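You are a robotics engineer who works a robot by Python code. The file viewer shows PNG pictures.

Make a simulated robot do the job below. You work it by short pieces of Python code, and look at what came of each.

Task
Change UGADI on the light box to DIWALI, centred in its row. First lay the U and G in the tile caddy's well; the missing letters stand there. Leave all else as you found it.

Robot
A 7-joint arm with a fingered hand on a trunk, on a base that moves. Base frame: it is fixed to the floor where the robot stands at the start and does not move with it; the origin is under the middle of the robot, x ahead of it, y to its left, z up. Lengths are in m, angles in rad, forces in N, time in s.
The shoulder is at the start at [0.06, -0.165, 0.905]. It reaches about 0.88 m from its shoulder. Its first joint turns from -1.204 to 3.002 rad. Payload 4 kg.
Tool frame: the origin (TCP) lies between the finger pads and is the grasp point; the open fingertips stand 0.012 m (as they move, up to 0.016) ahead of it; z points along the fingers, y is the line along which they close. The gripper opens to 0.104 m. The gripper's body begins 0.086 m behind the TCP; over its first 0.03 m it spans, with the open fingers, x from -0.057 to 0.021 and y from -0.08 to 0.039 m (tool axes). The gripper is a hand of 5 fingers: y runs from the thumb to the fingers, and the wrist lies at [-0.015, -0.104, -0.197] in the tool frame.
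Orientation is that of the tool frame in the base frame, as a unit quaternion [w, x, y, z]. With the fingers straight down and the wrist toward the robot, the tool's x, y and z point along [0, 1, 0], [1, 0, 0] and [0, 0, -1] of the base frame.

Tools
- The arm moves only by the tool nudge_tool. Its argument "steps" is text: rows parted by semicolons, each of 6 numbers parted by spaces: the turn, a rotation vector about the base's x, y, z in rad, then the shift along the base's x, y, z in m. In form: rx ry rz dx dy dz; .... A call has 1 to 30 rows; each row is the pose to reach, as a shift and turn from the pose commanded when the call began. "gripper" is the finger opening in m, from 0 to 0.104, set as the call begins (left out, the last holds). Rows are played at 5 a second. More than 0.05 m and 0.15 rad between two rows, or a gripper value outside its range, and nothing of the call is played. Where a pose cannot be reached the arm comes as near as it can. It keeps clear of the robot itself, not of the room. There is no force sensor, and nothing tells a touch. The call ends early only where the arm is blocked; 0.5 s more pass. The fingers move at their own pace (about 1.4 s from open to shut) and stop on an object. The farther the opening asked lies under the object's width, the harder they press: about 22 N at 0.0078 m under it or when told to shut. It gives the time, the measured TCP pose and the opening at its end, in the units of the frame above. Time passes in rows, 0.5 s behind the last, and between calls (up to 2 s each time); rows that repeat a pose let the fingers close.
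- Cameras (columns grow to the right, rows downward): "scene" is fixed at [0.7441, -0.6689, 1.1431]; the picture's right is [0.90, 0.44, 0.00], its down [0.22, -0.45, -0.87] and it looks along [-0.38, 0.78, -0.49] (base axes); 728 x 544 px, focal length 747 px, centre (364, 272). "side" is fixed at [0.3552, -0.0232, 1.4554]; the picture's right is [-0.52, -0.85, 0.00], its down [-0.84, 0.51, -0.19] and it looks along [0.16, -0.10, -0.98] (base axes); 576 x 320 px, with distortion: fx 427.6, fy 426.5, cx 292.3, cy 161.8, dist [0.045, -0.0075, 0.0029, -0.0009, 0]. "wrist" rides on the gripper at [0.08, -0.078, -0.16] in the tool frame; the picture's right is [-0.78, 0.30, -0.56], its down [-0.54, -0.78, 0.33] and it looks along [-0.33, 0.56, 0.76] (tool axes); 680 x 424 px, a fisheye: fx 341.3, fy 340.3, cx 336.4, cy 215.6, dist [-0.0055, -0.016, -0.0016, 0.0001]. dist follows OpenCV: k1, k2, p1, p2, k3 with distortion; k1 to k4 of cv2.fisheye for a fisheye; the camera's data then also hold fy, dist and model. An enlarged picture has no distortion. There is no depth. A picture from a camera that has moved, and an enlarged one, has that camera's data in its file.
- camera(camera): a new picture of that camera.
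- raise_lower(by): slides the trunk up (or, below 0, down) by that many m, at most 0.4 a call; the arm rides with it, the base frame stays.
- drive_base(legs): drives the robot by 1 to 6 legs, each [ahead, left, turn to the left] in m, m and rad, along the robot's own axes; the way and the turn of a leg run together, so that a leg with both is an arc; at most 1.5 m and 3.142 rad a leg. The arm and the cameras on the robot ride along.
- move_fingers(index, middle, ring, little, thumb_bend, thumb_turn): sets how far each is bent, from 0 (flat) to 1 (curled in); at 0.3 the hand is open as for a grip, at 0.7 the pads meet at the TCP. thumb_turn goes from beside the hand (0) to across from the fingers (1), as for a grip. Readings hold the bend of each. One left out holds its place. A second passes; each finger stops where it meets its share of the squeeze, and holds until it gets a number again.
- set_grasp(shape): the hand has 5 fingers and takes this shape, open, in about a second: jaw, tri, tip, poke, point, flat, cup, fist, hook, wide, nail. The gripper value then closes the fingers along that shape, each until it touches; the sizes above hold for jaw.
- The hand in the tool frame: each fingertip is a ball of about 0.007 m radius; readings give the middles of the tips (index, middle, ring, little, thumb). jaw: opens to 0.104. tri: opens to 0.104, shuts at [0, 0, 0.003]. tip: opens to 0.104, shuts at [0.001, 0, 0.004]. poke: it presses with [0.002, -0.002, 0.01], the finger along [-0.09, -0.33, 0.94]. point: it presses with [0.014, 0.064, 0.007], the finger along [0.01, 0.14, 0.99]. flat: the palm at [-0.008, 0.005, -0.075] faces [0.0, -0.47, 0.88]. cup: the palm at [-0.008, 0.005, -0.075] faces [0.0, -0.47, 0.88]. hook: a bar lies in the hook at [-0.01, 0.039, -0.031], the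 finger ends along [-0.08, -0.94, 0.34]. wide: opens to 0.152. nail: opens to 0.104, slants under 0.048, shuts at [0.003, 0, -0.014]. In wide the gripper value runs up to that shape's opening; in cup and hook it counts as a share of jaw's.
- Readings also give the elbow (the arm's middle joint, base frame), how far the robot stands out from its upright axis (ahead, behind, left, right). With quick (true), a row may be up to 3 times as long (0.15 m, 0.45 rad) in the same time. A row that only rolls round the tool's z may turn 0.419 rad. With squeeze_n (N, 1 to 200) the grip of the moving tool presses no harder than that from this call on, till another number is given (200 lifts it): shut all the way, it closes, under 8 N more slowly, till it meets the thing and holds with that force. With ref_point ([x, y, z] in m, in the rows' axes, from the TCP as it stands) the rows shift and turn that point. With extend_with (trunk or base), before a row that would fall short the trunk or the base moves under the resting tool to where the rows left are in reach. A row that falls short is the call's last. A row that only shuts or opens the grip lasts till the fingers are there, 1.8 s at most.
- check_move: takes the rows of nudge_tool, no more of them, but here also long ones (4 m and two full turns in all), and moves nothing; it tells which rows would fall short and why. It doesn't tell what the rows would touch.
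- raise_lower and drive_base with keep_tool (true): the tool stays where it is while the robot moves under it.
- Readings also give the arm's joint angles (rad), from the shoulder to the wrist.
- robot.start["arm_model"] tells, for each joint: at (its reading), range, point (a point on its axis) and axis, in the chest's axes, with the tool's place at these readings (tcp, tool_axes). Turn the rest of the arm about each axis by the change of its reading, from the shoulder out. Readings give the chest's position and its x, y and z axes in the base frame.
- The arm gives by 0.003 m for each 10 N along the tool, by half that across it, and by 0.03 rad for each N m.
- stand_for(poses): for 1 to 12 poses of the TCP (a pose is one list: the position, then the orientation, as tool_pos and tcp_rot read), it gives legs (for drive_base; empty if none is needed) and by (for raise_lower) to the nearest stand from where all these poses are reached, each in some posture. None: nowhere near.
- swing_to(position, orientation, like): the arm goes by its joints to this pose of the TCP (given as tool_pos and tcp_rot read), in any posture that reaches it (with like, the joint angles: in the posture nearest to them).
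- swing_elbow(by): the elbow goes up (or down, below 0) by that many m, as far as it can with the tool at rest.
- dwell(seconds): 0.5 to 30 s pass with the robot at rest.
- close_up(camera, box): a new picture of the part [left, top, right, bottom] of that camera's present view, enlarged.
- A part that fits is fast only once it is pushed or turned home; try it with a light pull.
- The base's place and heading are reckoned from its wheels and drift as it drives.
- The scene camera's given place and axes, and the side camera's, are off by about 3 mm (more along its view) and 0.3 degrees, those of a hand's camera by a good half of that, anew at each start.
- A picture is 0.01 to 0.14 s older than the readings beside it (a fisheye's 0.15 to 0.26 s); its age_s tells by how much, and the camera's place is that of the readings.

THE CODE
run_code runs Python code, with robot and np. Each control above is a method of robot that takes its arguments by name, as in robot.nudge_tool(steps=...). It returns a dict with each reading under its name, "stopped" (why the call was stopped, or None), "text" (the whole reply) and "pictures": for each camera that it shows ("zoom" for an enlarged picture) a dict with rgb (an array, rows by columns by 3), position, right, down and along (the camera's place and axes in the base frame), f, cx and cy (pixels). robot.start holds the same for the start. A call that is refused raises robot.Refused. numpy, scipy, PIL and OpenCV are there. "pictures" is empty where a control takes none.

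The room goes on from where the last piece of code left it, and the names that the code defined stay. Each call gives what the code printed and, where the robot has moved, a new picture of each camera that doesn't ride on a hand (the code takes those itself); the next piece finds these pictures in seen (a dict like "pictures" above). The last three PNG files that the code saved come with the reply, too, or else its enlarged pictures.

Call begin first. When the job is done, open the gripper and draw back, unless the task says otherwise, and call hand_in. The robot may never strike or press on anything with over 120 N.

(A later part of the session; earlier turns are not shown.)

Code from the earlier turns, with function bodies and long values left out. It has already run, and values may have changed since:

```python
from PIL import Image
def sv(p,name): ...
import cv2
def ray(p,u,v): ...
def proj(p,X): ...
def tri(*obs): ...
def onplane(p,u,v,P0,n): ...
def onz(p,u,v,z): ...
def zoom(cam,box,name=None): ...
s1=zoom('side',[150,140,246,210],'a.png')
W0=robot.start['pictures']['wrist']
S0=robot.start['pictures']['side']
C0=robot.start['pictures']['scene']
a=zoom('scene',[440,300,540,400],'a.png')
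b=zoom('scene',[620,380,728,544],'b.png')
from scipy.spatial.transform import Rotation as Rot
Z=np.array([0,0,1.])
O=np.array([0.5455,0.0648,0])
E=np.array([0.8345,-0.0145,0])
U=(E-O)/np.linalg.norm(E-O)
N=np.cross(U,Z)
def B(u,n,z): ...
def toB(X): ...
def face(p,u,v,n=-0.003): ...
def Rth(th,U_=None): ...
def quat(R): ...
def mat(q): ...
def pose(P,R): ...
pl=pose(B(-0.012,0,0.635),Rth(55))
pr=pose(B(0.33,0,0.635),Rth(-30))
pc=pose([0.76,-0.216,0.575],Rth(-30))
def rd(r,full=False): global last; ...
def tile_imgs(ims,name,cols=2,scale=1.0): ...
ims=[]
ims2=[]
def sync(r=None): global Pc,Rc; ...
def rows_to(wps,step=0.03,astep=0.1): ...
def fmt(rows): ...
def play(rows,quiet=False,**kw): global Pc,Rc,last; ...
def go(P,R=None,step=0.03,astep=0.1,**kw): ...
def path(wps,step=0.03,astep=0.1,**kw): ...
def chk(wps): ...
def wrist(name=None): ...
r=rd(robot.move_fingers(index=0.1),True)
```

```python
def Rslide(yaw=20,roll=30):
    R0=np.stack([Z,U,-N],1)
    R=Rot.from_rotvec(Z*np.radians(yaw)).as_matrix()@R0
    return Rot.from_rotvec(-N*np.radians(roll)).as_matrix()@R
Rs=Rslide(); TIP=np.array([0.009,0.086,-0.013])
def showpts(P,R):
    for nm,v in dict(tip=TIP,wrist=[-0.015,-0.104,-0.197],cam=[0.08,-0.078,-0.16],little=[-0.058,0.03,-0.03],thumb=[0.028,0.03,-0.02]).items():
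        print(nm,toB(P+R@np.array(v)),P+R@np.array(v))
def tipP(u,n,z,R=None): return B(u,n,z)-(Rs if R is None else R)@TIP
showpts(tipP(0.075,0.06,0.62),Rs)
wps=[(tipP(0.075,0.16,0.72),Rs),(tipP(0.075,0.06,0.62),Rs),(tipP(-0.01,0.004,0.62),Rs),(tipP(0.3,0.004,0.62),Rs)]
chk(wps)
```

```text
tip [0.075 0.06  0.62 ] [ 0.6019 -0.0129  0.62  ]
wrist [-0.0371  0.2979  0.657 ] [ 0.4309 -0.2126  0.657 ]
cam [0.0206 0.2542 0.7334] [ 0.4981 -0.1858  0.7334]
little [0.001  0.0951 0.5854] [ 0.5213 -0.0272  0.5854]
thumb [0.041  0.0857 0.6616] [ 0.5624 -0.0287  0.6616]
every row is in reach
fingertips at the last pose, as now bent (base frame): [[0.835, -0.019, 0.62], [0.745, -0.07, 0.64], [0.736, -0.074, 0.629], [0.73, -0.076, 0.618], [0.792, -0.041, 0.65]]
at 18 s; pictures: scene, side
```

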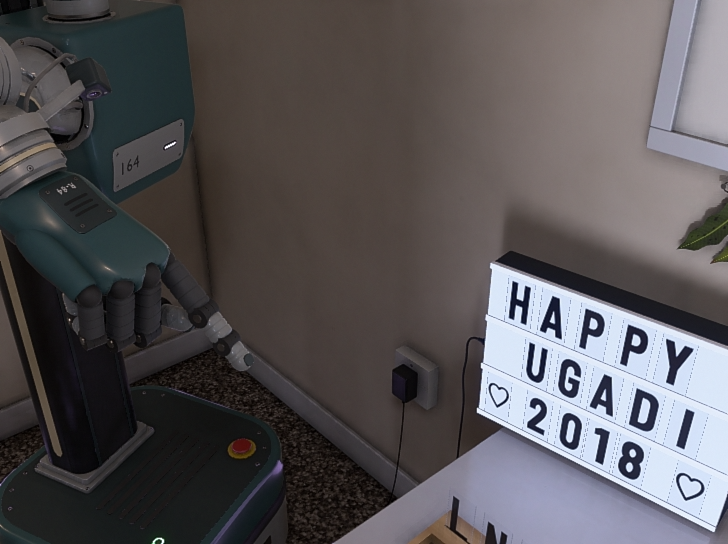

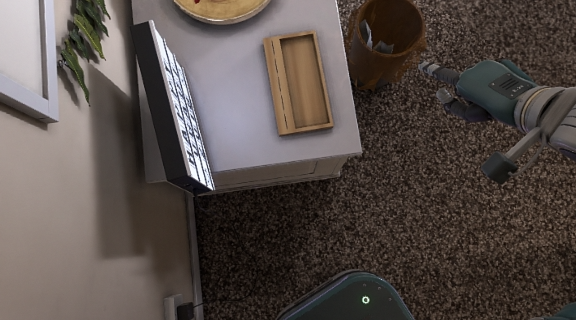

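```python
def Rslide(yaw=12,roll=20,pitch=25):
    R0=np.stack([Z,U,-N],1)
    R=Rot.from_rotvec(Z*np.radians(yaw)).as_matrix()@R0
    R=Rot.from_rotvec(-U*np.radians(pitch)).as_matrix()@R
    return Rot.from_rotvec(-N*np.radians(roll)).as_matrix()@R
Rs=Rslide()
showpts(tipP(0.075,0.004,0.62),Rs)
wps=[(tipP(0.075,0.16,0.74),Rs),(tipP(0.075,0.06,0.62),Rs),(tipP(-0.01,0.004,0.62),Rs),(tipP(0.3,0.004,0.62),Rs)]
chk(wps)
assert toB(tipP(0.075,0.004,0.62)+Rs@[-0.015,-0.104,-0.197])[2]>0.72
r=path(wps[:1]); rd(r,True); w1=wrist('a.png')
r=path(wps[1:2]); rd(r,True); w2=wrist('b.png')
```

```text
tip [0.075 0.004 0.62 ] [0.6168 0.0411 0.62  ]
wrist [-0.0394  0.2131  0.7372] [ 0.4511 -0.1302  0.7372]
cam [0.0007 0.1352 0.7955] [ 0.5104 -0.0658  0.7955]
little [0.0102 0.0579 0.5917] [0.54   0.0062 0.5917]
thumb [0.0335 0.0127 0.6618] [0.5744 0.0437 0.6618]
every row is in reach
fingertips at the last pose, as now bent (base frame): [[0.835, -0.019, 0.621], [0.746, -0.061, 0.657], [0.738, -0.071, 0.649], [0.733, -0.079, 0.64], [0.79, -0.028, 0.655]]
t=21.5 B=[-0.0074  0.1672  0.765 ] err(mm u,n,z)=[ 1.2 -1.3  0.9] aerr=0.003 gap=0.0404
t=21.5 pos=[0.4941, -0.0945, 0.765] B=[-0.0074  0.1672  0.765 ] gap=0.0404 stopped=None
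 bend=[0.09, 1.0, 1.0, 1.0, 1.0, 0.87] tips=[[0.0095, 0.0854, -0.0128], [-0.0097, -0.0069, -0.0569], [-0.024, -0.0098, -0.0629], [-0.0353, -0.0093, -0.0672], [0.0174, 0.0328, -0.0292]]
 q=[-0.96, 1.955, 0.695, 2.077, 2.412, -0.25, 0.857] elbow=[0.182, -0.4762, 0.9741] base=[0.0014, 0.0001, -0.003] chest=[0.0022, -0.003, 0.9042]
t: 22.6
tool_pos: [0.5041, -0.0553, 0.7123]
tcp_rot: [-0.51, 0.668, 0.462, 0.284]
finger_gap: 0.0404
shape: fingers
bend: [0.09, 1.0, 1.0, 1.0, 1.0, 0.87]
fingertips: [[0.0095, 0.0854, -0.0128], [-0.0097, -0.0069, -0.0569], [-0.024, -0.0098, -0.0629], [-0.0353, -0.0093, -0.0672], [0.0174, 0.0328, -0.0292]]
joint angles: [-1.171, 2.11, 0.75, 2.04, 2.686, -0.054, 0.56]
elbow: [0.236, -0.4493, 0.9648]
out of reach, approached as far as the arm can: row 3 (row 3: joint 1 at its end (1 is at the shoulder); short by 0.012 m and 0.0 rad)
joints allow a turn about the tool's z of: [1.745, 0.0]
trunk travel left (down, up): [-0.4, 0.51]
robot x, y, heading: [0.0014, 0.0001, -0.003]
stands out: [0.599, 0.24, 0.24, 0.532]
chest position: [0.0025, -0.0036, 0.9063]
chest axes: [[1.0, 0.0, -0.0022], [0.0, 1.0, 0.003], [0.0022, -0.003, 1.0]]
Traceback (most recent call last):
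  File "code10", line 12, in <module>
    r=path(wps[1:2]); rd(r,True); w2=wrist('b.png')
  File "code8", line 29, in path
    def path(wps,step=0.03,astep=0.1,**kw): return play(rows_to(wps,step,astep),**kw)
                                                   ~~~~^^^^^^^^^^^^^^^^^^^^^^^^^^^^^^
  File "code8", line 25, in play
    print(r['text']); sync(r); raise RuntimeError('move fell short')
                               ^^^^^^^^^^^^^^^^^^^^^^^^^^^^^^^^^^^^^
RuntimeError: move fell short
at 23 s; pictures: scene, side, a.png
```

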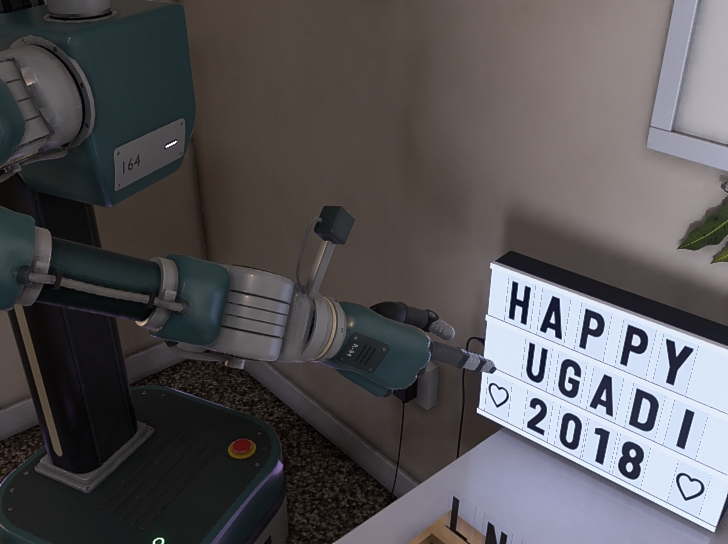

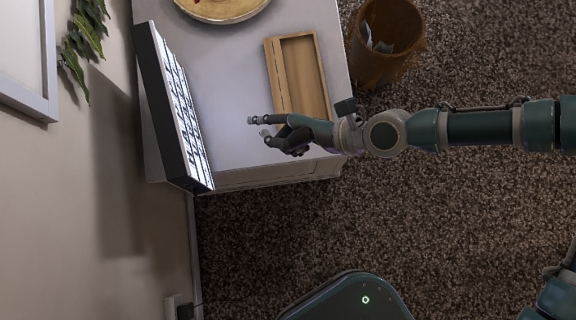

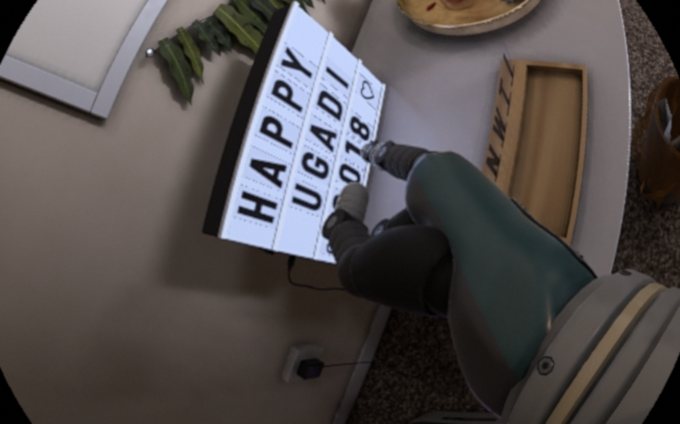

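```python
from scipy.optimize import least_squares
AM=robot.start['arm_model']; q0=np.array(AM['at']); RNG=np.array(AM['range']); PT=np.array(AM['point']); AX=np.array(AM['axis']); AX/=np.linalg.norm(AX,axis=1)[:,None]
T0=np.array(AM['tcp']); RT0=Rot.from_matrix(np.array(AM['tool_axes']).T).as_matrix()
def fk(q):
    R=np.eye(3);t=np.zeros(3);pts=[]
    for i in range(7):
        pts.append(R@PT[i]+t)
        Ri=cv2.Rodrigues(AX[i]*(q[i]-q0[i]))[0]
        t=t+R@(PT[i]-Ri@PT[i]);R=R@Ri
    return R@T0+t,R@RT0,pts
def chest(r=None):
    r=r or last
    return np.array(r['chest position']),Rot.from_matrix(np.array(r['chest axes']).T).as_matrix()
def ik(P,R,qs,ch=None,w=0.002):
    c,Rch=ch or chest()
    Pl=Rch.T@(P-c);Rl=Rch.T@R
    def f(q):
        p,r,_=fk(q)
        return np.r_[p-Pl,0.2*cv2.Rodrigues(r@Rl.T)[0].ravel(),w*(q-qs)]
    s=least_squares(f,np.clip(qs,RNG[:,0]+1e-3,RNG[:,1]-1e-3),bounds=(RNG[:,0],RNG[:,1]),max_nfev=60)
    return s.x,np.linalg.norm(s.fun[:6]),c+Rch@fk(s.x)[2][3]
def iks(P,R,ch=None,n=24,top=6):
    rng=np.random.default_rng(0);out=[]
    for i in range(n):
        q,e,el=ik(P,R,rng.uniform(RNG[:,0],RNG[:,1]),ch,w=0.0002)
        if e<0.002: out.append((np.min(np.r_[q-RNG[:,0],RNG[:,1]-q]),q,el))
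    out.sort(key=lambda x:-x[0])
    for m,q,el in out[:top]: print(f'  margin {m:.2f}',np.round(q,2),'elbow',np.round(el,2))
    return out
c,Rch=chest(); p,r_,_=fk(np.array(last['joint angles'])); print(c+Rch@p,last['tool_pos'])
print('slide'); o=iks(tipP(0.075,0.004,0.62),Rs)
print('slide end'); o=iks(tipP(0.0,0.004,0.62),Rs)
print('pinch left'); o=iks(B(-0.012,0,0.635),Rth(50))
print(robot.swing_elbow.__doc__)
w2=wrist('b.png')
```

```text
[ 0.5043 -0.053   0.7137] [0.5041, -0.0553, 0.7123]
slide
  margin 0.65 [ 0.42  0.46 -0.54  1.87  0.99 -0.97  1.36] elbow [ 0.2  -0.31  0.63]
  margin 0.65 [ 0.39  0.4  -0.47  1.87  0.97 -1.03  1.32] elbow [ 0.2  -0.29  0.62]
  margin 0.65 [ 1.06  0.81 -1.44  1.87 -2.13  0.41 -1.23] elbow [ 0.28 -0.4   0.79]
  margin 0.65 [ 1.16  0.81 -1.57  1.87 -2.19  0.34 -1.12] elbow [ 0.29 -0.4   0.81]
  margin 0.65 [ 0.91  0.78 -1.25  1.87 -2.09  0.5  -1.36] elbow [ 0.27 -0.39  0.76]
  margin 0.65 [ 0.8   0.75 -1.09  1.87 -2.08  0.59 -1.45] elbow [ 0.25 -0.38  0.73]
slide end
  margin 0.41 [ 0.29  0.49 -0.58  2.1   0.82 -0.97  1.53] elbow [ 0.16 -0.32  0.62]
  margin 0.41 [ 0.2   0.35 -0.44  2.1   0.8  -1.1   1.4 ] elbow [ 0.14 -0.27  0.59]
  margin 0.41 [ 0.19  0.34 -0.42  2.1   0.8  -1.11  1.38] elbow [ 0.14 -0.27  0.59]
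  margin 0.41 [ 0.13  0.17 -0.29  2.1   0.76 -1.25  1.23] elbow [ 0.12 -0.22  0.58]
  margin 0.41 [ 0.14  0.19 -0.31  2.1   0.77 -1.23  1.26] elbow [ 0.13 -0.22  0.58]
  margin 0.41 [ 0.72  0.8  -1.15  2.1  -2.41  0.63 -1.13] elbow [ 0.23 -0.4   0.72]
pinch left
  margin 0.46 [ 1.61  0.41 -2.05  2.05  0.2  -1.02  0.67] elbow [ 0.38 -0.29  0.91]
  margin 0.46 [ 0.79  0.44 -1.16  2.05  0.16 -1.17 -0.21] elbow [ 0.29 -0.29  0.69]
  margin 0.46 [ 0.73  0.42 -1.1   2.05  0.15 -1.18 -0.27] elbow [ 0.28 -0.29  0.68]
  margin 0.46 [ 0.51  0.28 -0.85  2.05  0.11 -1.22 -0.56] elbow [ 0.23 -0.24  0.62]
  margin 0.46 [ 0.42  0.19 -0.76  2.05  0.09 -1.23 -0.69] elbow [ 0.21 -0.22  0.6 ]
  margin 0.46 [ 0.38  0.15 -0.7   2.05  0.07 -1.24 -0.76] elbow [ 0.2 -0.2  0.6]
None
at 23 s; pictures: b.png
```

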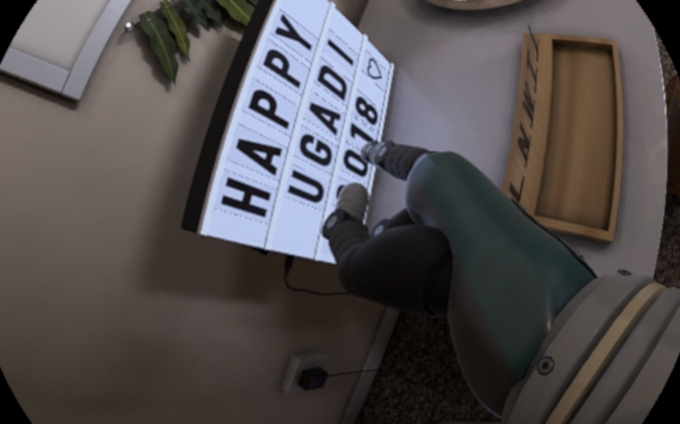

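```python
Pfree=np.array([0.44,-0.17,0.86])
go(tipP(0.075,0.16,0.76),Rs); r=go(Pfree,Rs); rd(r,True)
qa=np.array(r['joint angles'])
qb,e,el=ik(Pfree,Rs,np.array([0.5,0.55,-0.7,2.1,1.0,-0.9,1.45])); print(qb,e,el)
c,Rch=chest()
for s in np.linspace(0,1,7):
    p,r_,pts=fk(qa+(qb-qa)*s); print(c+Rch@p, c+Rch@(p+r_@TIP), c+Rch@pts[3])
```

```text
t=23.5 B=[-0.0105  0.166   0.7855] err(mm u,n,z)=[-1.8 -2.5  1.4] aerr=0.003 gap=0.0404
t=24.8 B=[-0.041   0.255   0.8578] err(mm u,n,z)=[-1.4  0.7 -2.2] aerr=0.005 gap=0.0404
t=24.8 pos=[0.4385, -0.1703, 0.8578] B=[-0.041   0.255   0.8578] gap=0.0404 stopped=None
 bend=[0.09, 1.0, 1.0, 1.0, 1.0, 0.87] tips=[[0.0095, 0.0854, -0.0128], [-0.0097, -0.0069, -0.0569], [-0.024, -0.0098, -0.0629], [-0.0353, -0.0093, -0.0672], [0.0174, 0.0328, -0.0292]]
 q=[-0.084, 1.524, 0.276, 2.143, 2.129, -0.824, 1.162] elbow=[0.0802, -0.5061, 0.8945] base=[0.0014, 0.0001, -0.003] chest=[0.001, -0.0035, 0.9042]
[ 0.3593  0.9403  0.2175  2.1269  1.7182 -1.4128  1.3856] 3.1659942544685844e-05 [ 0.1475 -0.4423  0.7266]
[ 0.4372 -0.1675  0.858 ] [ 0.5201 -0.1818  0.8339] [ 0.0783 -0.505   0.8921]
[ 0.4337 -0.1735  0.8593] [ 0.5167 -0.1875  0.8356] [ 0.0789 -0.5023  0.8603]
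[ 0.4318 -0.1773  0.8596] [ 0.5149 -0.1911  0.836 ] [ 0.0842 -0.4965  0.8292]
[ 0.4317 -0.1789  0.8592] [ 0.5148 -0.1926  0.8358] [ 0.0941 -0.4874  0.7995]
[ 0.4331 -0.1782  0.8589] [ 0.5162 -0.192   0.8353] [ 0.1082 -0.4753  0.772 ]
[ 0.436  -0.1753  0.859 ] [ 0.519  -0.1891  0.8352] [ 0.1262 -0.4602  0.7475]
[ 0.44 -0.17  0.86] [ 0.5229 -0.1839  0.8359] [ 0.1475 -0.4423  0.7266]
at 25 s; pictures: scene, side
```

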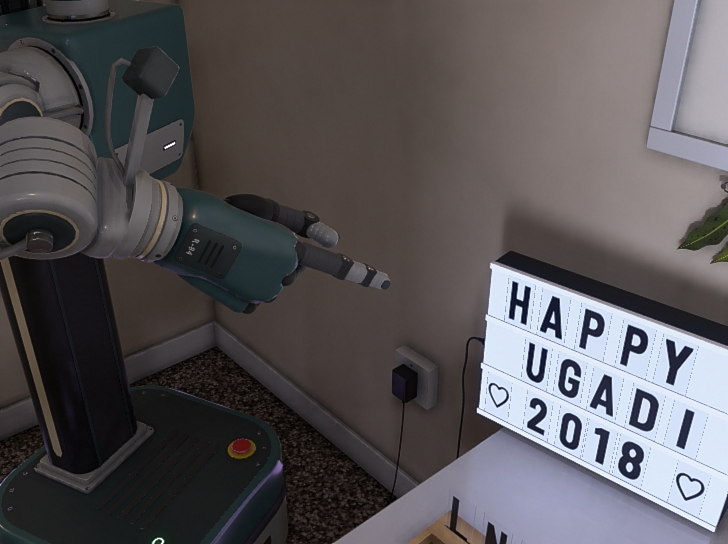

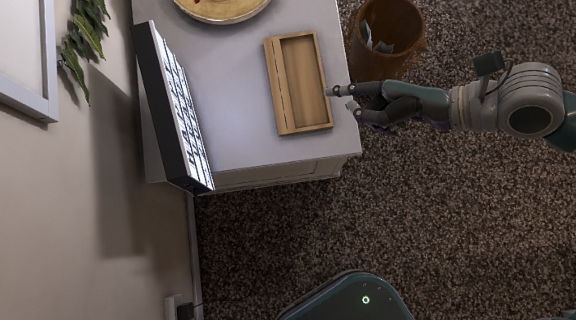

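```python
r=rd(robot.swing_elbow(by=-0.2),True); sync()
r=go(tipP(0.075,0.16,0.72),Rs); rd(r,True); w3=wrist()
r=go(tipP(0.075,0.04,0.62),Rs); rd(r,True); w4=wrist('b.png')
sv(zoom('scene',[440,270,620,440]),'a.png')
```

```text
t=26.5 pos=[0.439, -0.17, 0.8577] B=[-0.0406  0.2546  0.8577] gap=0.0404 stopped=None
 bend=[0.09, 1.0, 1.0, 1.0, 1.0, 0.87] tips=[[0.0095, 0.0854, -0.0128], [-0.0097, -0.0069, -0.0569], [-0.024, -0.0098, -0.0629], [-0.0353, -0.0093, -0.0672], [0.0174, 0.0328, -0.0292]]
 q=[0.417, 0.754, 0.288, 2.143, 1.614, -1.611, 1.41] elbow=[0.1769, -0.4033, 0.6911] base=[0.0014, 0.0001, -0.003] chest=[0.0016, -0.0027, 0.9063]
t=28.0 B=[-0.0094  0.1662  0.7478] err(mm u,n,z)=[-0.7 -2.3  3.7] aerr=0.003 gap=0.0404
t=28.0 pos=[0.4925, -0.093, 0.7478] B=[-0.0094  0.1662  0.7478] gap=0.0404 stopped=None
 bend=[0.09, 1.0, 1.0, 1.0, 1.0, 0.87] tips=[[0.0095, 0.0854, -0.0128], [-0.0097, -0.0069, -0.0569], [-0.024, -0.0098, -0.0629], [-0.0353, -0.0093, -0.0672], [0.0174, 0.0328, -0.0292]]
 q=[0.318, 0.555, 0.016, 2.073, 1.293, -1.403, 1.255] elbow=[0.1669, -0.3442, 0.6414] base=[0.0014, 0.0001, -0.003] chest=[0.0024, -0.0029, 0.9065]
t: 29.7
tool_pos: [0.5275, 0.0228, 0.6493]
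tcp_rot: [-0.509, 0.668, 0.462, 0.285]
finger_gap: 0.0404
shape: fingers
bend: [0.09, 1.0, 1.0, 1.0, 1.0, 0.87]
fingertips: [[0.0095, 0.0854, -0.0128], [-0.0097, -0.0069, -0.0569], [-0.024, -0.0098, -0.0629], [-0.0353, -0.0093, -0.0672], [0.0174, 0.0328, -0.0292]]
joint angles: [0.304, 0.323, -0.274, 1.901, 0.977, -1.18, 1.189]
elbow: [0.1766, -0.2673, 0.6043]
joints allow a turn about the tool's z of: [2.269, -3.491]
trunk travel left (down, up): [-0.401, 0.509]
robot x, y, heading: [0.0014, 0.0001, -0.003]
stands out: [0.622, 0.24, 0.24, 0.337]
chest position: [0.0018, -0.0029, 0.9075]
chest axes: [[1.0, 0.0, -0.0019], [0.0, 1.0, 0.002], [0.0019, -0.002, 1.0]]
Traceback (most recent call last):
  File "code13", line 3, in <module>
    r=go(tipP(0.075,0.04,0.62),Rs); rd(r,True); w4=wrist('b.png')
  File "code8", line 28, in go
    def go(P,R=None,step=0.03,astep=0.1,**kw): return play(rows_to([(P,R)],step,astep),**kw)
                                                      ~~~~^^^^^^^^^^^^^^^^^^^^^^^^^^^^^^^^^^
  File "code8", line 25, in play
    print(r['text']); sync(r); raise RuntimeError('move fell short')
                               ^^^^^^^^^^^^^^^^^^^^^^^^^^^^^^^^^^^^^
RuntimeError: move fell short
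at 30 s; pictures: scene, side
```

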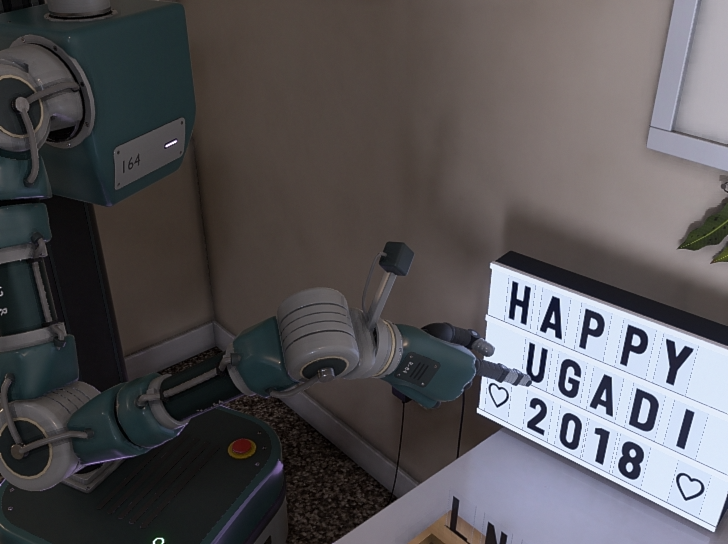

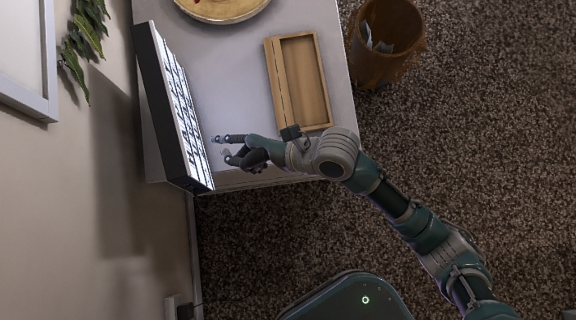

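```python
def play(rows,quiet=False,**kw):
    global Pc,Rc,last
    for i in range(0,len(rows),30):
        ch=rows[i:i+30]
        r=robot.nudge_tool(steps=fmt(ch),**kw); last=r
        Pc,Rc=ch[-1]
        err=np.array(r['tool_pos'])-Pc; ae=np.linalg.norm(Rot.from_matrix(mat(r['tcp_rot'])@Rc.T).as_rotvec())
        if r['stopped'] or 'out of reach' in r['text'] or np.linalg.norm(err)>0.012 or ae>0.06:
            print(r['text']); sync(r); raise RuntimeError('move fell short')
    if not quiet: print(f"t={r['t']} B={toB(r['tool_pos'])} err(mm u,n,z)={np.round(1000*np.array([err@U,err@N,err[2]]),1)} aerr={ae:.3f} gap={r['finger_gap']}")
    return r
def gof(P,R=None,n=1,**kw):
    R=Rc if R is None else R
    r=go(P,R,quiet=True,**kw)
    for i in range(n):
        sync(); r=go(P,R,quiet=(i<n-1))
    return r
def tipB(r=None,k=0):
    r=r or last
    return toB(np.array(r['tool_pos'])+mat(r['tcp_rot'])@np.array(r['fingertips'][k]))
def mark(p,pts,col=(255,0,0),rad=3):
    im=p['rgb'].copy()
    for x,y in proj(p,pts): cv2.circle(im,(int(round(x)),int(round(y))),rad,col,1)
    return im
def zoomat(cam,X,half,ref=None):
    ref=ref or {'scene':C0,'side':S0}.get(cam) or wrist()
    x,y=proj(ref,X)[0]; h,w=ref['rgb'].shape[:2]
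    hy=half*(h/w) if cam!='wrist' else half
    x=np.clip(x,half,w-half); y=np.clip(y,hy,h-hy)
    return zoom(cam,[x-half,y-hy,x+half,y+hy])
r=gof(tipP(0.075,0.025,0.62),Rs); print(tipB())
w4=wrist('b.png')
tp=B(*tipB())
za=zoomat('scene',tp,61); zb=zoomat('side',tp,48); zc=zoomat('wrist',tp,57,w4)
tile_imgs([mark(za,[tp]),mark(zb,[tp]),mark(zc,[tp])],'a.png',3,0.8)
```

```text
t=30.9 B=[-0.0093  0.0334  0.6433] err(mm u,n,z)=[-0.7 -0.1 -0.8] aerr=0.005 gap=0.0404
[0.0738 0.0247 0.6194]
at 31 s; pictures: scene, side, b.png, a.png
```

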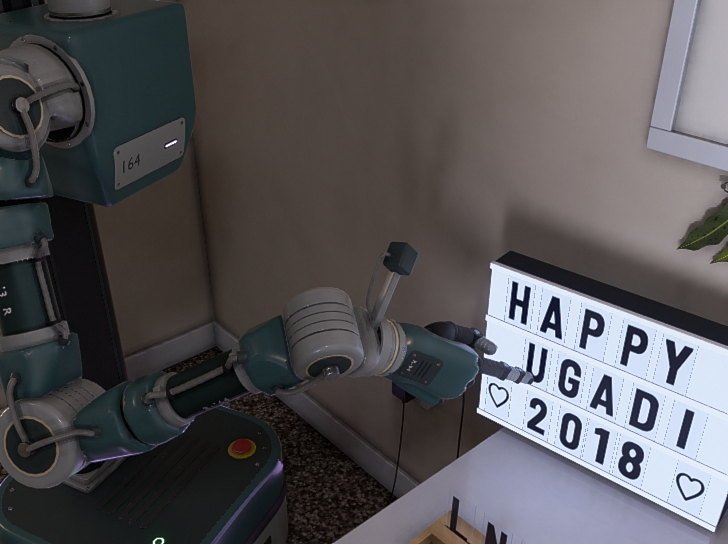

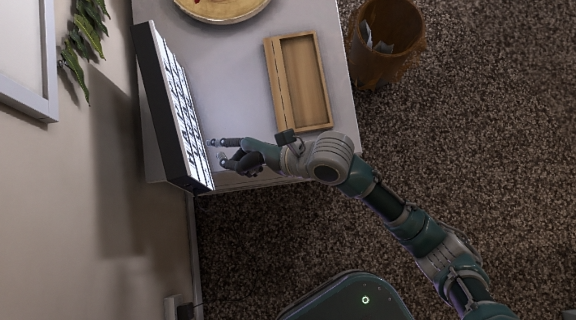

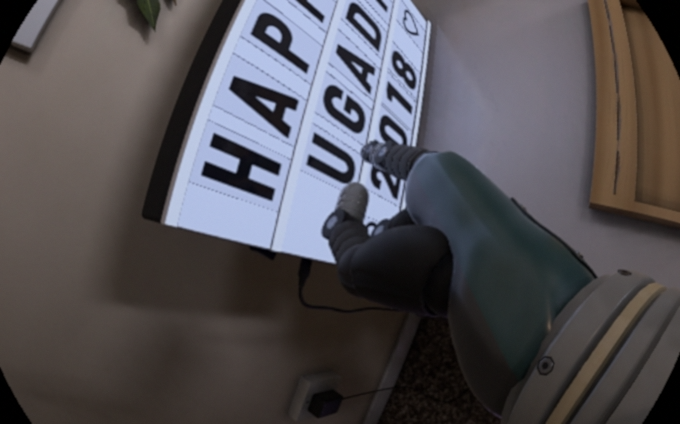

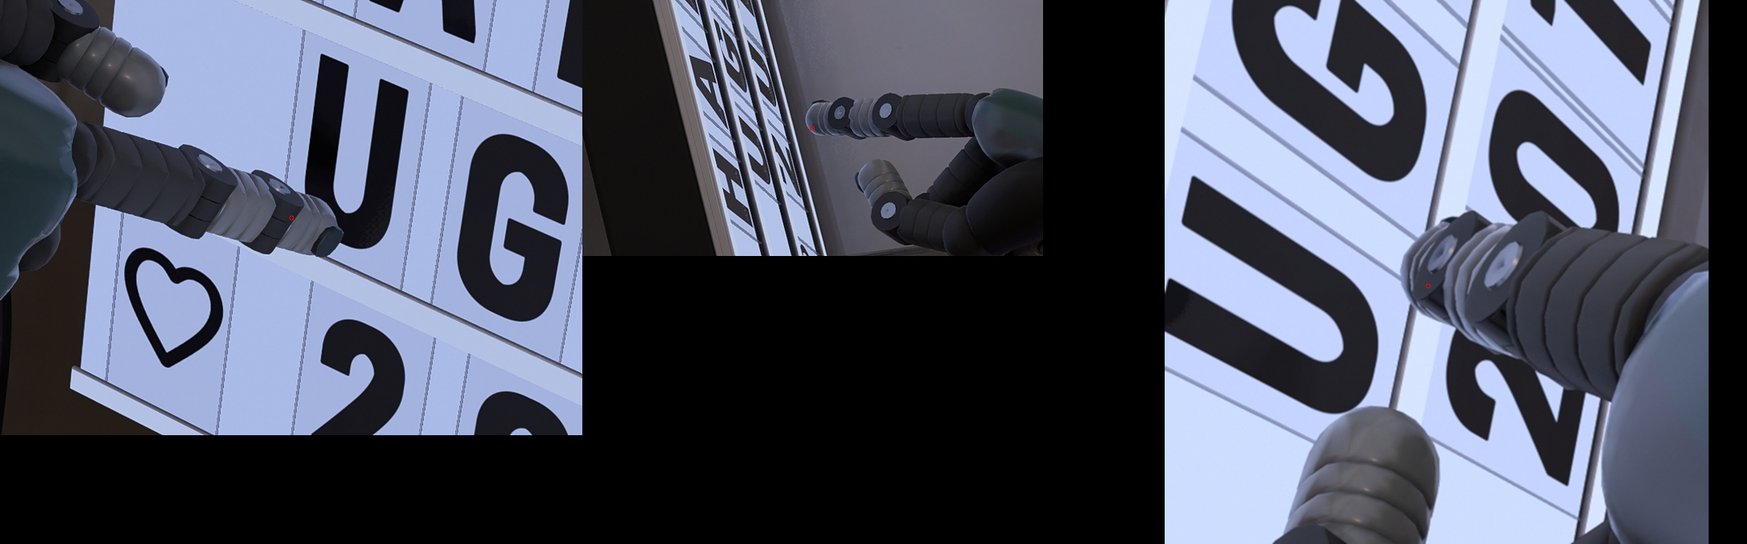

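```python
za=zoom('wrist',[245,210,315,280],'a.png'); zb=zoom('wrist',[130,180,200,250],'b.png')
zc=zoom('side',[180,165,230,200],'c.png')
```

```text
at 31 s; pictures: a.png, b.png, c.png
```

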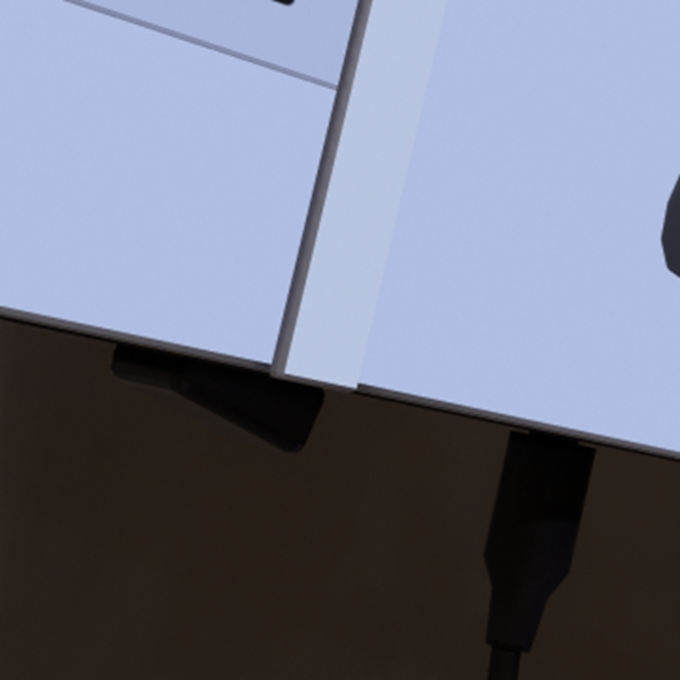

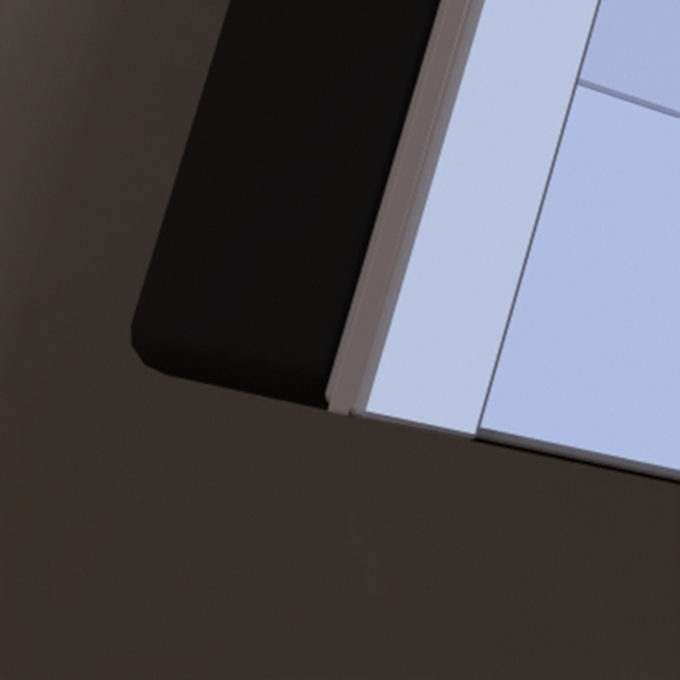

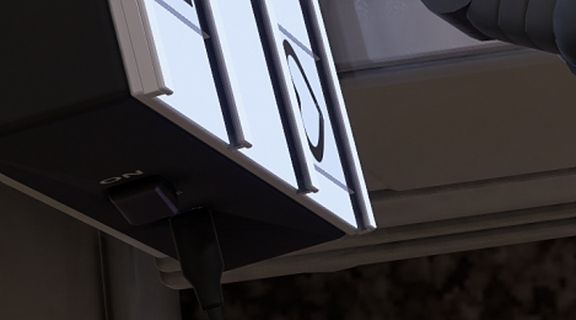

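```python
def boxzoom(w=None,ur=(0,0.3),zr=(0.52,0.73),maxhalf=170):
    w=w or wrist()
    g=np.array([B(u,0,z) for u in np.linspace(*ur,7) for z in np.linspace(*zr,5)])
    px=proj(w,g); ok=(px[:,0]>0)&(px[:,0]<680)&(px[:,1]>0)&(px[:,1]<424); px=px[ok]
    lo=np.maximum(px.min(0)-5,0);hi=np.minimum(px.max(0)+5,[680,424])
    z=zoom('wrist',[lo[0],lo[1],hi[0],hi[1]]); z['tool']=(np.array(last['tool_pos']),mat(last['tcp_rot']))
    return z
views=[]
views.append(boxzoom(ur=(0,0.2)))
for tp,R in [((0.075,0.07,0.62),Rslide(12,20,10)),((0.16,0.07,0.66),Rslide(0,50,25)),((0.16,0.09,0.70),Rslide(25,20,20)),((0.05,0.09,0.66),Rslide(-10,60,10)),((0.10,0.06,0.63),Rslide(20,0,35))]:
    r=go(tipP(*tp,R),R); robot.dwell(seconds=0.5); last=robot.dwell(seconds=0.5)
    views.append(boxzoom(ur=(0,0.25)))
r=gof(tipP(0.075,0.04,0.62),Rs); rd(r,True)
tile_imgs([v['rgb'] for v in views],'a.png',3,0.7)
for v in views: print(v['f'],v['cx'],v['cy'],v['rgb'].shape)
```

```text
t=32.0 B=[-0.0078  0.0804  0.6411] err(mm u,n,z)=[ 1.5  3.8 -1.1] aerr=0.008 gap=0.0404
t=34.6 B=[0.0948 0.0643 0.7149] err(mm u,n,z)=[ 0.5  2.3 -2.2] aerr=0.006 gap=0.0404
t=37.2 B=[0.0812 0.1191 0.7286] err(mm u,n,z)=[-0.4  2.9  0.1] aerr=0.004 gap=0.0404
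t=40.4 B=[-0.0022  0.0678  0.724 ] err(mm u,n,z)=[ 0.8  3.6 -0.6] aerr=0.011 gap=0.0404
t=43.9 B=[0.0163 0.0824 0.6309] err(mm u,n,z)=[ 1.6  3.2 -1.6] aerr=0.002 gap=0.0404
t=46.7 B=[-0.0077  0.0482  0.6449] err(mm u,n,z)=[ 0.9 -0.3  0.8] aerr=0.006 gap=0.0404
t=46.7 pos=[0.5253, 0.0204, 0.6449] B=[-0.0077  0.0482  0.6449] gap=0.0404 stopped=None
 bend=[0.09, 1.0, 1.0, 1.0, 1.0, 0.87] tips=[[0.0095, 0.0854, -0.0128], [-0.0097, -0.0069, -0.0569], [-0.024, -0.0098, -0.0629], [-0.0353, -0.0093, -0.0672], [0.0174, 0.0328, -0.0292]]
 q=[0.316, 0.398, -0.339, 1.904, 1.018, -1.107, 1.223] elbow=[0.175, -0.289, 0.6118] base=[0.0014, 0.0001, -0.003] chest=[0.0018, -0.0013, 0.9067]
653.5 459.0 548.2 (680, 680, 3)
627.2 492.9 536.4 (680, 680, 3)
550.2 431.2 318.2 (680, 680, 3)
726.2 369.0 438.2 (680, 680, 3)
618.7 559.9 477.5 (680, 680, 3)
573.7 532.2 503.0 (680, 680, 3)
at 47 s; pictures: scene, side, a.png
```

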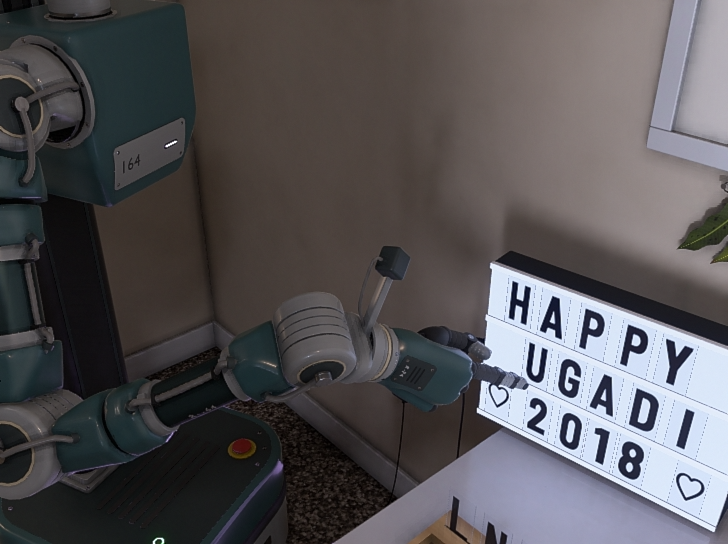

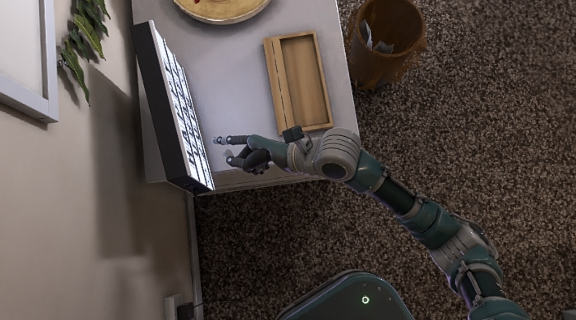

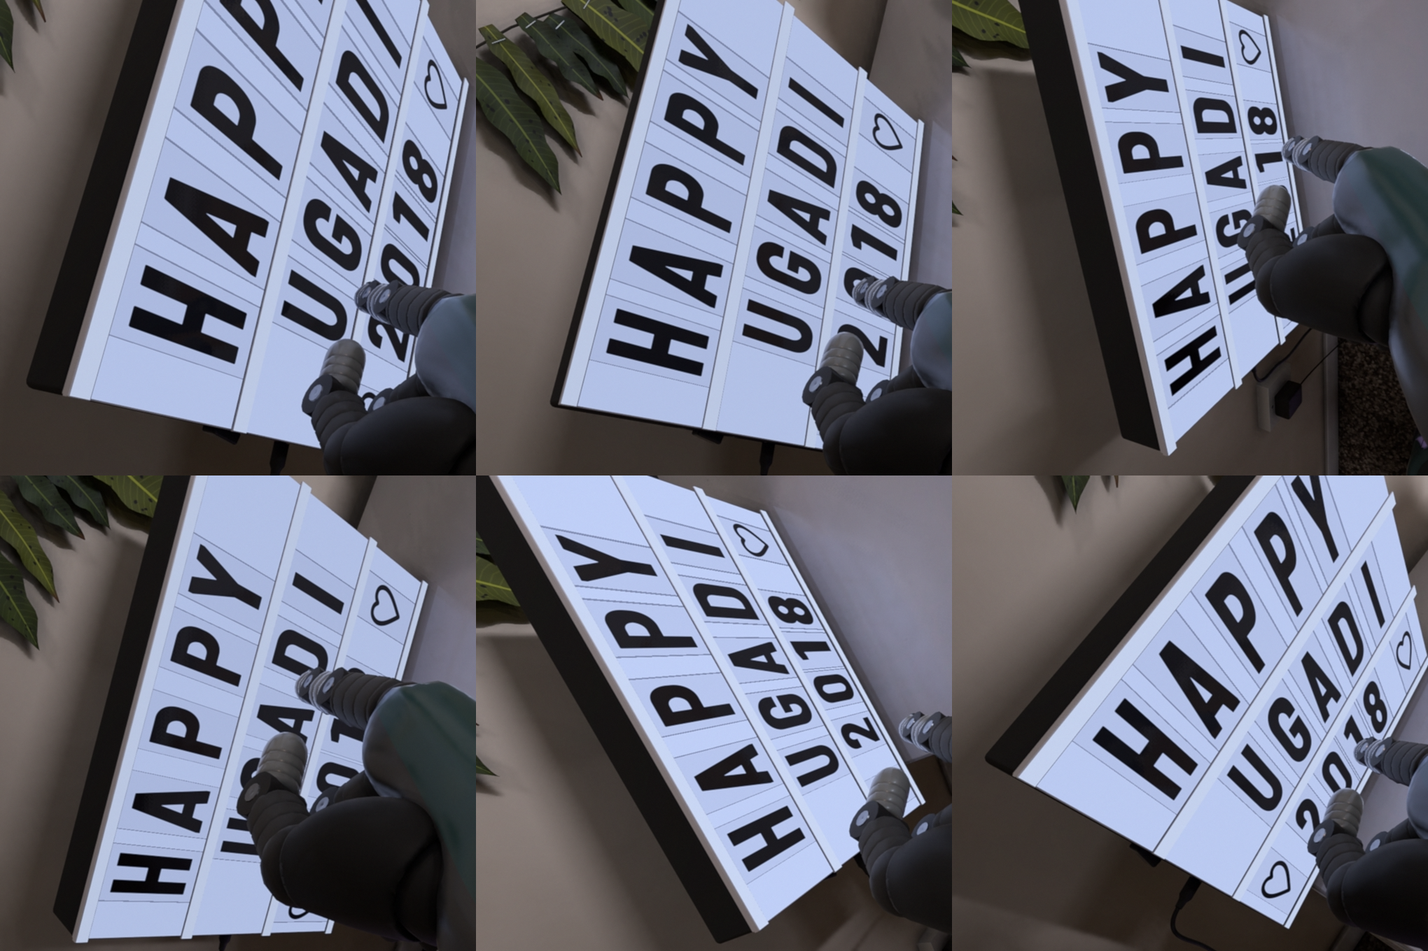

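```python
RES=4000.; UU=np.arange(-0.04,0.34,1/RES); ZZ=np.arange(0.745,0.50,-1/RES)
def rectify(p,T=None,n=0.0,UU=UU,ZZ=ZZ):
    # T: (origin, R) of the face frame; columns u, into-box, z
    g=np.stack(np.meshgrid(UU,ZZ),-1).reshape(-1,2)
    if T is None: X=O+g[:,:1]*U+n*N+g[:,1:]*Z
    else: X=T[0]+np.c_[g[:,0],np.full(len(g),-n),g[:,1]-0.62]@T[1].T
    px=(proj(p,X)-0.5).reshape(len(ZZ),len(UU),2).astype(np.float32)
    return cv2.remap(p['rgb'],px[...,0],px[...,1],cv2.INTER_CUBIC),px+0.5
def gray(im): return cv2.cvtColor(im,cv2.COLOR_RGB2GRAY).astype(np.float32)
scz=zoom('scene',[455,240,728,544])
ref,refpx=rectify(scz,n=-0.002); refg=gray(ref)
mask=np.zeros(refg.shape,np.uint8); mask[(ZZ<0.722)&(ZZ>0.525)]=1; mask[:,(UU<0.02)|(UU>0.29)]=0
mask[np.ix_((ZZ<0.66)&(ZZ>0.55),UU<0.085)]=0; mask[np.ix_(ZZ<0.67,UU>0.275)]=0
fe=cv2.goodFeaturesToTrack(cv2.GaussianBlur(refg,(0,0),2),160,0.08,22,mask=mask,blockSize=11).reshape(-1,2).round().astype(int)
def match(img,pxmap,fe=fe,S=36,H=20,thr=0.93,refg=refg):
    g=gray(img);out={}
    for k,(x,y) in enumerate(fe):
        t=refg[y-H:y+H+1,x-H:x+H+1]; w=g[max(y-H-S,0):y+H+S+1,max(x-H-S,0):x+H+S+1]
        m=cv2.matchTemplate(w,t,cv2.TM_CCOEFF_NORMED); _,mx,_,(j,i)=cv2.minMaxLoc(m)
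        if mx<thr or i==0 or j==0 or i==m.shape[0]-1 or j==m.shape[1]-1: continue
        dx=0.5*(m[i,j-1]-m[i,j+1])/(m[i,j-1]-2*mx+m[i,j+1]-1e-9); dy=0.5*(m[i-1,j]-m[i+1,j])/(m[i-1,j]-2*mx+m[i+1,j]-1e-9)
        xx=max(x-H-S,0)+H+j+dx; yy=max(y-H-S,0)+H+i+dy
        pp=np.array([cv2.getRectSubPix(np.ascontiguousarray(pxmap[...,c]),(1,1),(float(xx),float(yy)))[0,0] for c in (0,1)])
        out[k]=(pp,np.array([xx-x,yy-y]))
    return out
obs=[];rects=[]
for v in views:
    im,pm=rectify(v,n=-0.002); m=match(im,pm); d=np.array([a[1] for a in m.values()]); med=np.median(d,0)
    m={k:a for k,a in m.items() if np.linalg.norm(a[1]-med)<12}; obs.append(m); rects.append(im)
    print(len(m),med/4,np.std([a[1] for a in m.values()],0)/4)
im=ref.copy()
for x,y in fe: cv2.circle(im,(int(x),int(y)),4,(255,0,0),1)
tile_imgs([im]+rects[:3],'a.png',2,0.5)
```

```text
82 [-4.82    2.4699] [0.4342 1.2759]
93 [-3.3755  2.0354] [0.3359 1.0276]
82 [-4.0848  2.3186] [0.5443 0.6773]
74 [-3.5043  3.2954] [0.6428 0.8136]
92 [-5.2626  1.6805] [0.262  0.8432]
86 [-4.7495  0.6541] [0.331 0.7  ]
at 47 s; pictures: a.png
```

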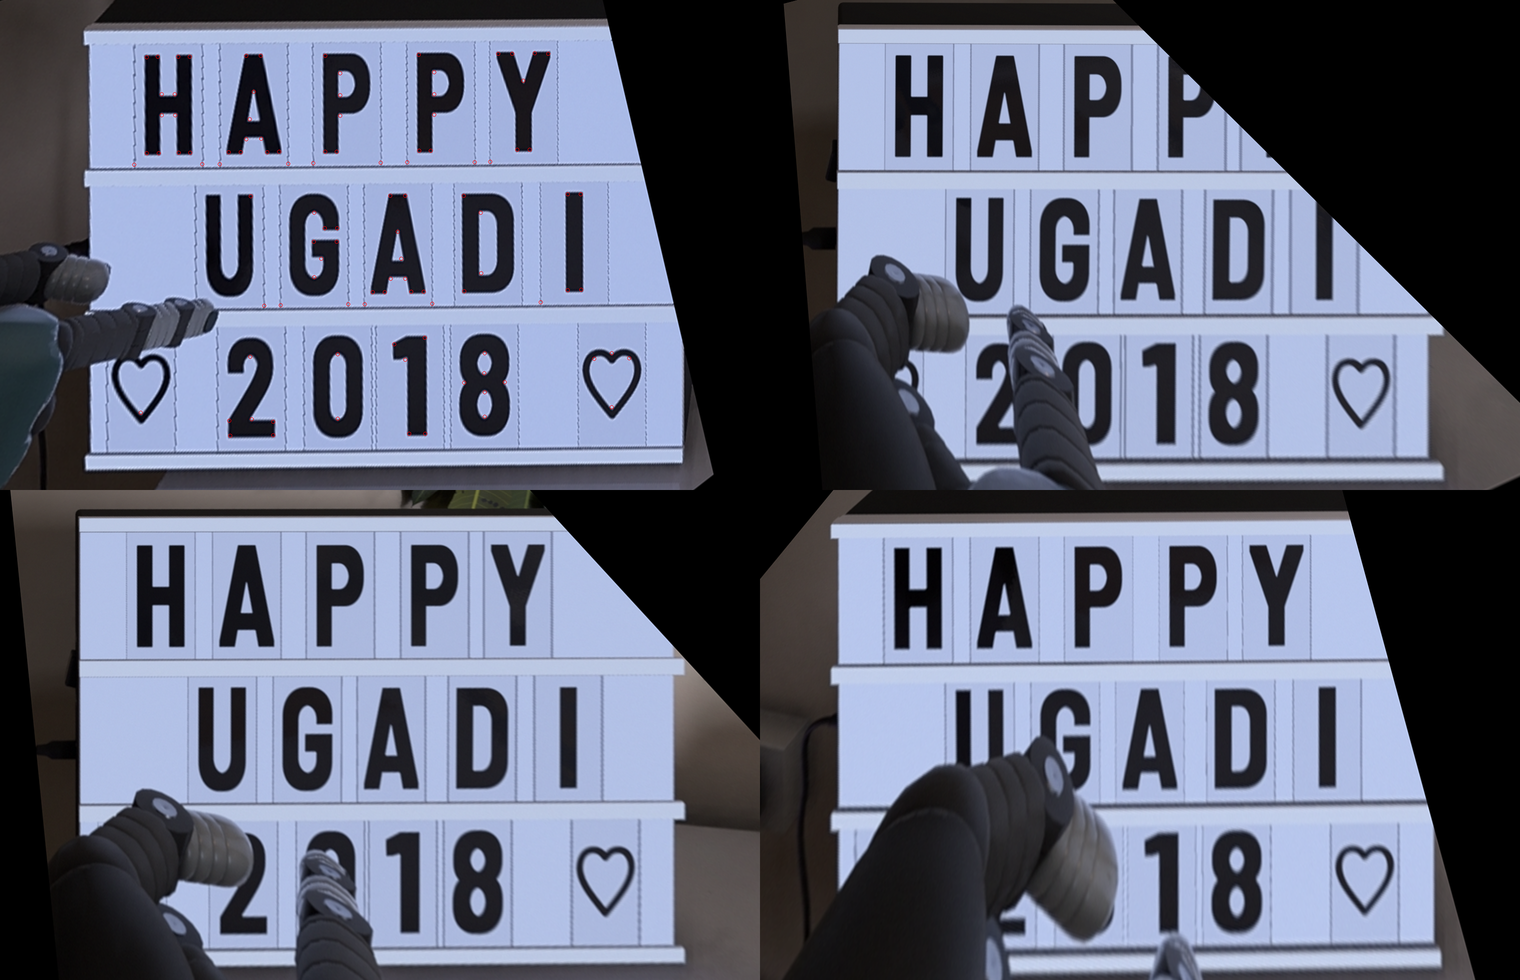

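```python
def corr(p,d):
    q=dict(p); Rm=np.stack([p['right'],p['down'],p['along']],1); Rm=Rot.from_matrix(Rm).as_matrix()
    q['position']=p['position']+Rm@d[3:]; Rn=Rm@cv2.Rodrigues(np.array(d[:3],float))[0]
    q['right'],q['down'],q['along']=Rn.T
    return q
keep=[k for k in range(len(fe)) if sum(k in m for m in obs)>=3 and not (0.585<ZZ[fe[k][1]]<0.596 or 0.655<ZZ[fe[k][1]]<0.666)]
idx={k:i for i,k in enumerate(keep)}
F0=np.array([[UU[fe[k][0]],ZZ[fe[k][1]]] for k in keep])
scpx=np.array([refpx[fe[k][1],fe[k][0]] for k in keep])
nv=len(views)
def unpack(x): return x[:6],x[6:12],x[12:14],x[14:14+6*nv].reshape(nv,6),F0+x[14+6*nv:].reshape(-1,2)
def pts3(pl,F):
    Uy=Rot.from_rotvec(Z*pl[1]).apply(U); return O+N*pl[0]+F[:,:1]*Uy+F[:,1:]*Z
def res(x):
    he,sc,pl,pv,F=unpack(x); X=pts3(pl,F); out=[]
    for v,m,d in zip(views,obs,pv):
        ks=[k for k in m if k in idx]
        out.append(((proj(corr(v,he+d),X[[idx[k] for k in ks]])-np.array([m[k][0] for k in ks]))/0.4).ravel())
    out.append(((proj(corr(scz,sc),X)-scpx)/0.4).ravel())
    out+= [he[:3]/0.003,he[3:]/0.002,sc[:3]/0.005,sc[3:]/0.004,(pv[:,:3]/0.001).ravel(),(pv[:,3:]/0.0003).ravel()]
    return np.concatenate(out)
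sol=least_squares(res,np.zeros(14+6*nv+2*len(keep)),loss='soft_l1',x_scale=1e-3,max_nfev=30)
he,sc,pl,pv,F=unpack(sol.x)
print('rms',np.sqrt(np.mean(sol.fun**2)),'he',he,'sc',sc,'plane',pl); print(pv*1000)
cov=np.linalg.inv(sol.jac.T@sol.jac); print('sd',np.sqrt(np.diag(cov))[:14]*1000)
print((F-F0).mean(0),(F-F0).std(0))
```

```text
rms 0.4654297123125109 he [-0.0014  0.0005  0.0007 -0.0018  0.0007  0.0027] sc [ 0.0009  0.0001  0.0044 -0.0044 -0.0017 -0.0015] plane [-0.0033  0.008 ]
[[ 4.5011 -1.6591 -5.1059  0.7329  0.293  -0.3059]
 [-0.6481  0.6168  0.1972 -0.0027  0.6176  0.1985]
 [-0.5622  0.281   0.3983 -0.2117  0.0595 -0.3019]
 [ 0.5911 -1.2996  0.8278 -0.769  -0.0177  0.0207]
 [-0.7536  0.2226  0.9404  0.0785 -0.79    0.1107]
 [ 0.0106  0.9538 -1.4893  0.0739 -0.337   0.2119]]
sd [1.3471 0.7992 1.9336 0.7554 0.5101 1.322  1.5317 1.5764 1.8463 1.4551
 1.3867 2.6512 1.0999 1.9297]
[-0.0053 -0.0028] [0.0004 0.0011]
at 47 s; pictures: none, as the robot has not moved
```

```python
def res(x):
    he,sc,pl,pv,F=unpack(x); X=pts3(pl,F); out=[]
    for i,(v,m,d) in enumerate(zip(views,obs,pv)):
        ks=[k for k in m if k in idx]
        out.append(((proj(corr(v,he+d),X[[idx[k] for k in ks]])-np.array([m[k][0] for k in ks]))/0.2).ravel())
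    out.append(((proj(corr(scz,sc),X)-scpx)/0.2).ravel())
    s=np.ones((nv,1)); s[0]=4
    out+= [he[:3]/0.003,he[3:]/0.002,sc[:3]/0.005,sc[3:]/0.004,(pv[:,:3]/0.001/s).ravel(),(pv[:,3:]/0.0003/s).ravel()]
    return np.concatenate(out)
sol=least_squares(res,sol.x,loss='soft_l1',x_scale=1e-3,max_nfev=30)
he,sc,pl,pv,F=unpack(sol.x)
print('rms',np.sqrt(np.mean(sol.fun**2)),'he',he,'sc',sc,'plane',pl); print(pv*1000)
O_old,U_old,N_old=O.copy(),U.copy(),N.copy()
O=O+N*pl[0]; U=Rot.from_rotvec(Z*pl[1]).apply(U); N=np.cross(U,Z)
v1=corr(views[1],he+pv[1]); im,_=rectify(v1)
def grid(im,us,zs,UU=UU,ZZ=ZZ):
    im=im.copy()
    for u in us:
        x=int(round((u-UU[0])/(UU[1]-UU[0]))); cv2.line(im,(x,0),(x,12),(255,255,0),1); cv2.putText(im,f'{u*1000:.0f}',(x-10,26),0,0.4,(255,255,0))
    for z in zs:
        y=int(round((z-ZZ[0])/(ZZ[1]-ZZ[0]))); cv2.line(im,(0,y),(12,y),(255,255,0),1); cv2.putText(im,f'{z*1000:.0f}',(14,y+4),0,0.4,(255,255,0))
    return im
Image.fromarray(grid(im,np.arange(-0.03,0.34,0.01),np.arange(0.51,0.745,0.01))).save('a.png')
```

```text
rms 0.7661094094404404 he [-0.0021  0.0007  0.0002 -0.0017  0.0006  0.003 ] sc [ 0.001  -0.0007  0.0038 -0.0037 -0.0012 -0.0008] plane [-0.003   0.0088]
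[[ 4.9596 -2.7531 -5.3562  1.0439  0.4546 -0.4941]
 [-0.2794  0.1265  0.1784  0.1071  0.6812  0.1301]
 [-0.5371  0.4468 -0.0561 -0.26    0.0654 -0.3142]
 [ 0.9336 -1.8979  0.6431 -0.624   0.1379  0.0291]
 [-0.6959  0.1345  0.5243  0.141  -0.9426  0.0213]
 [ 0.2551  0.4874 -2.0656  0.1899 -0.2487  0.1224]]
at 47 s; pictures: a.png
```

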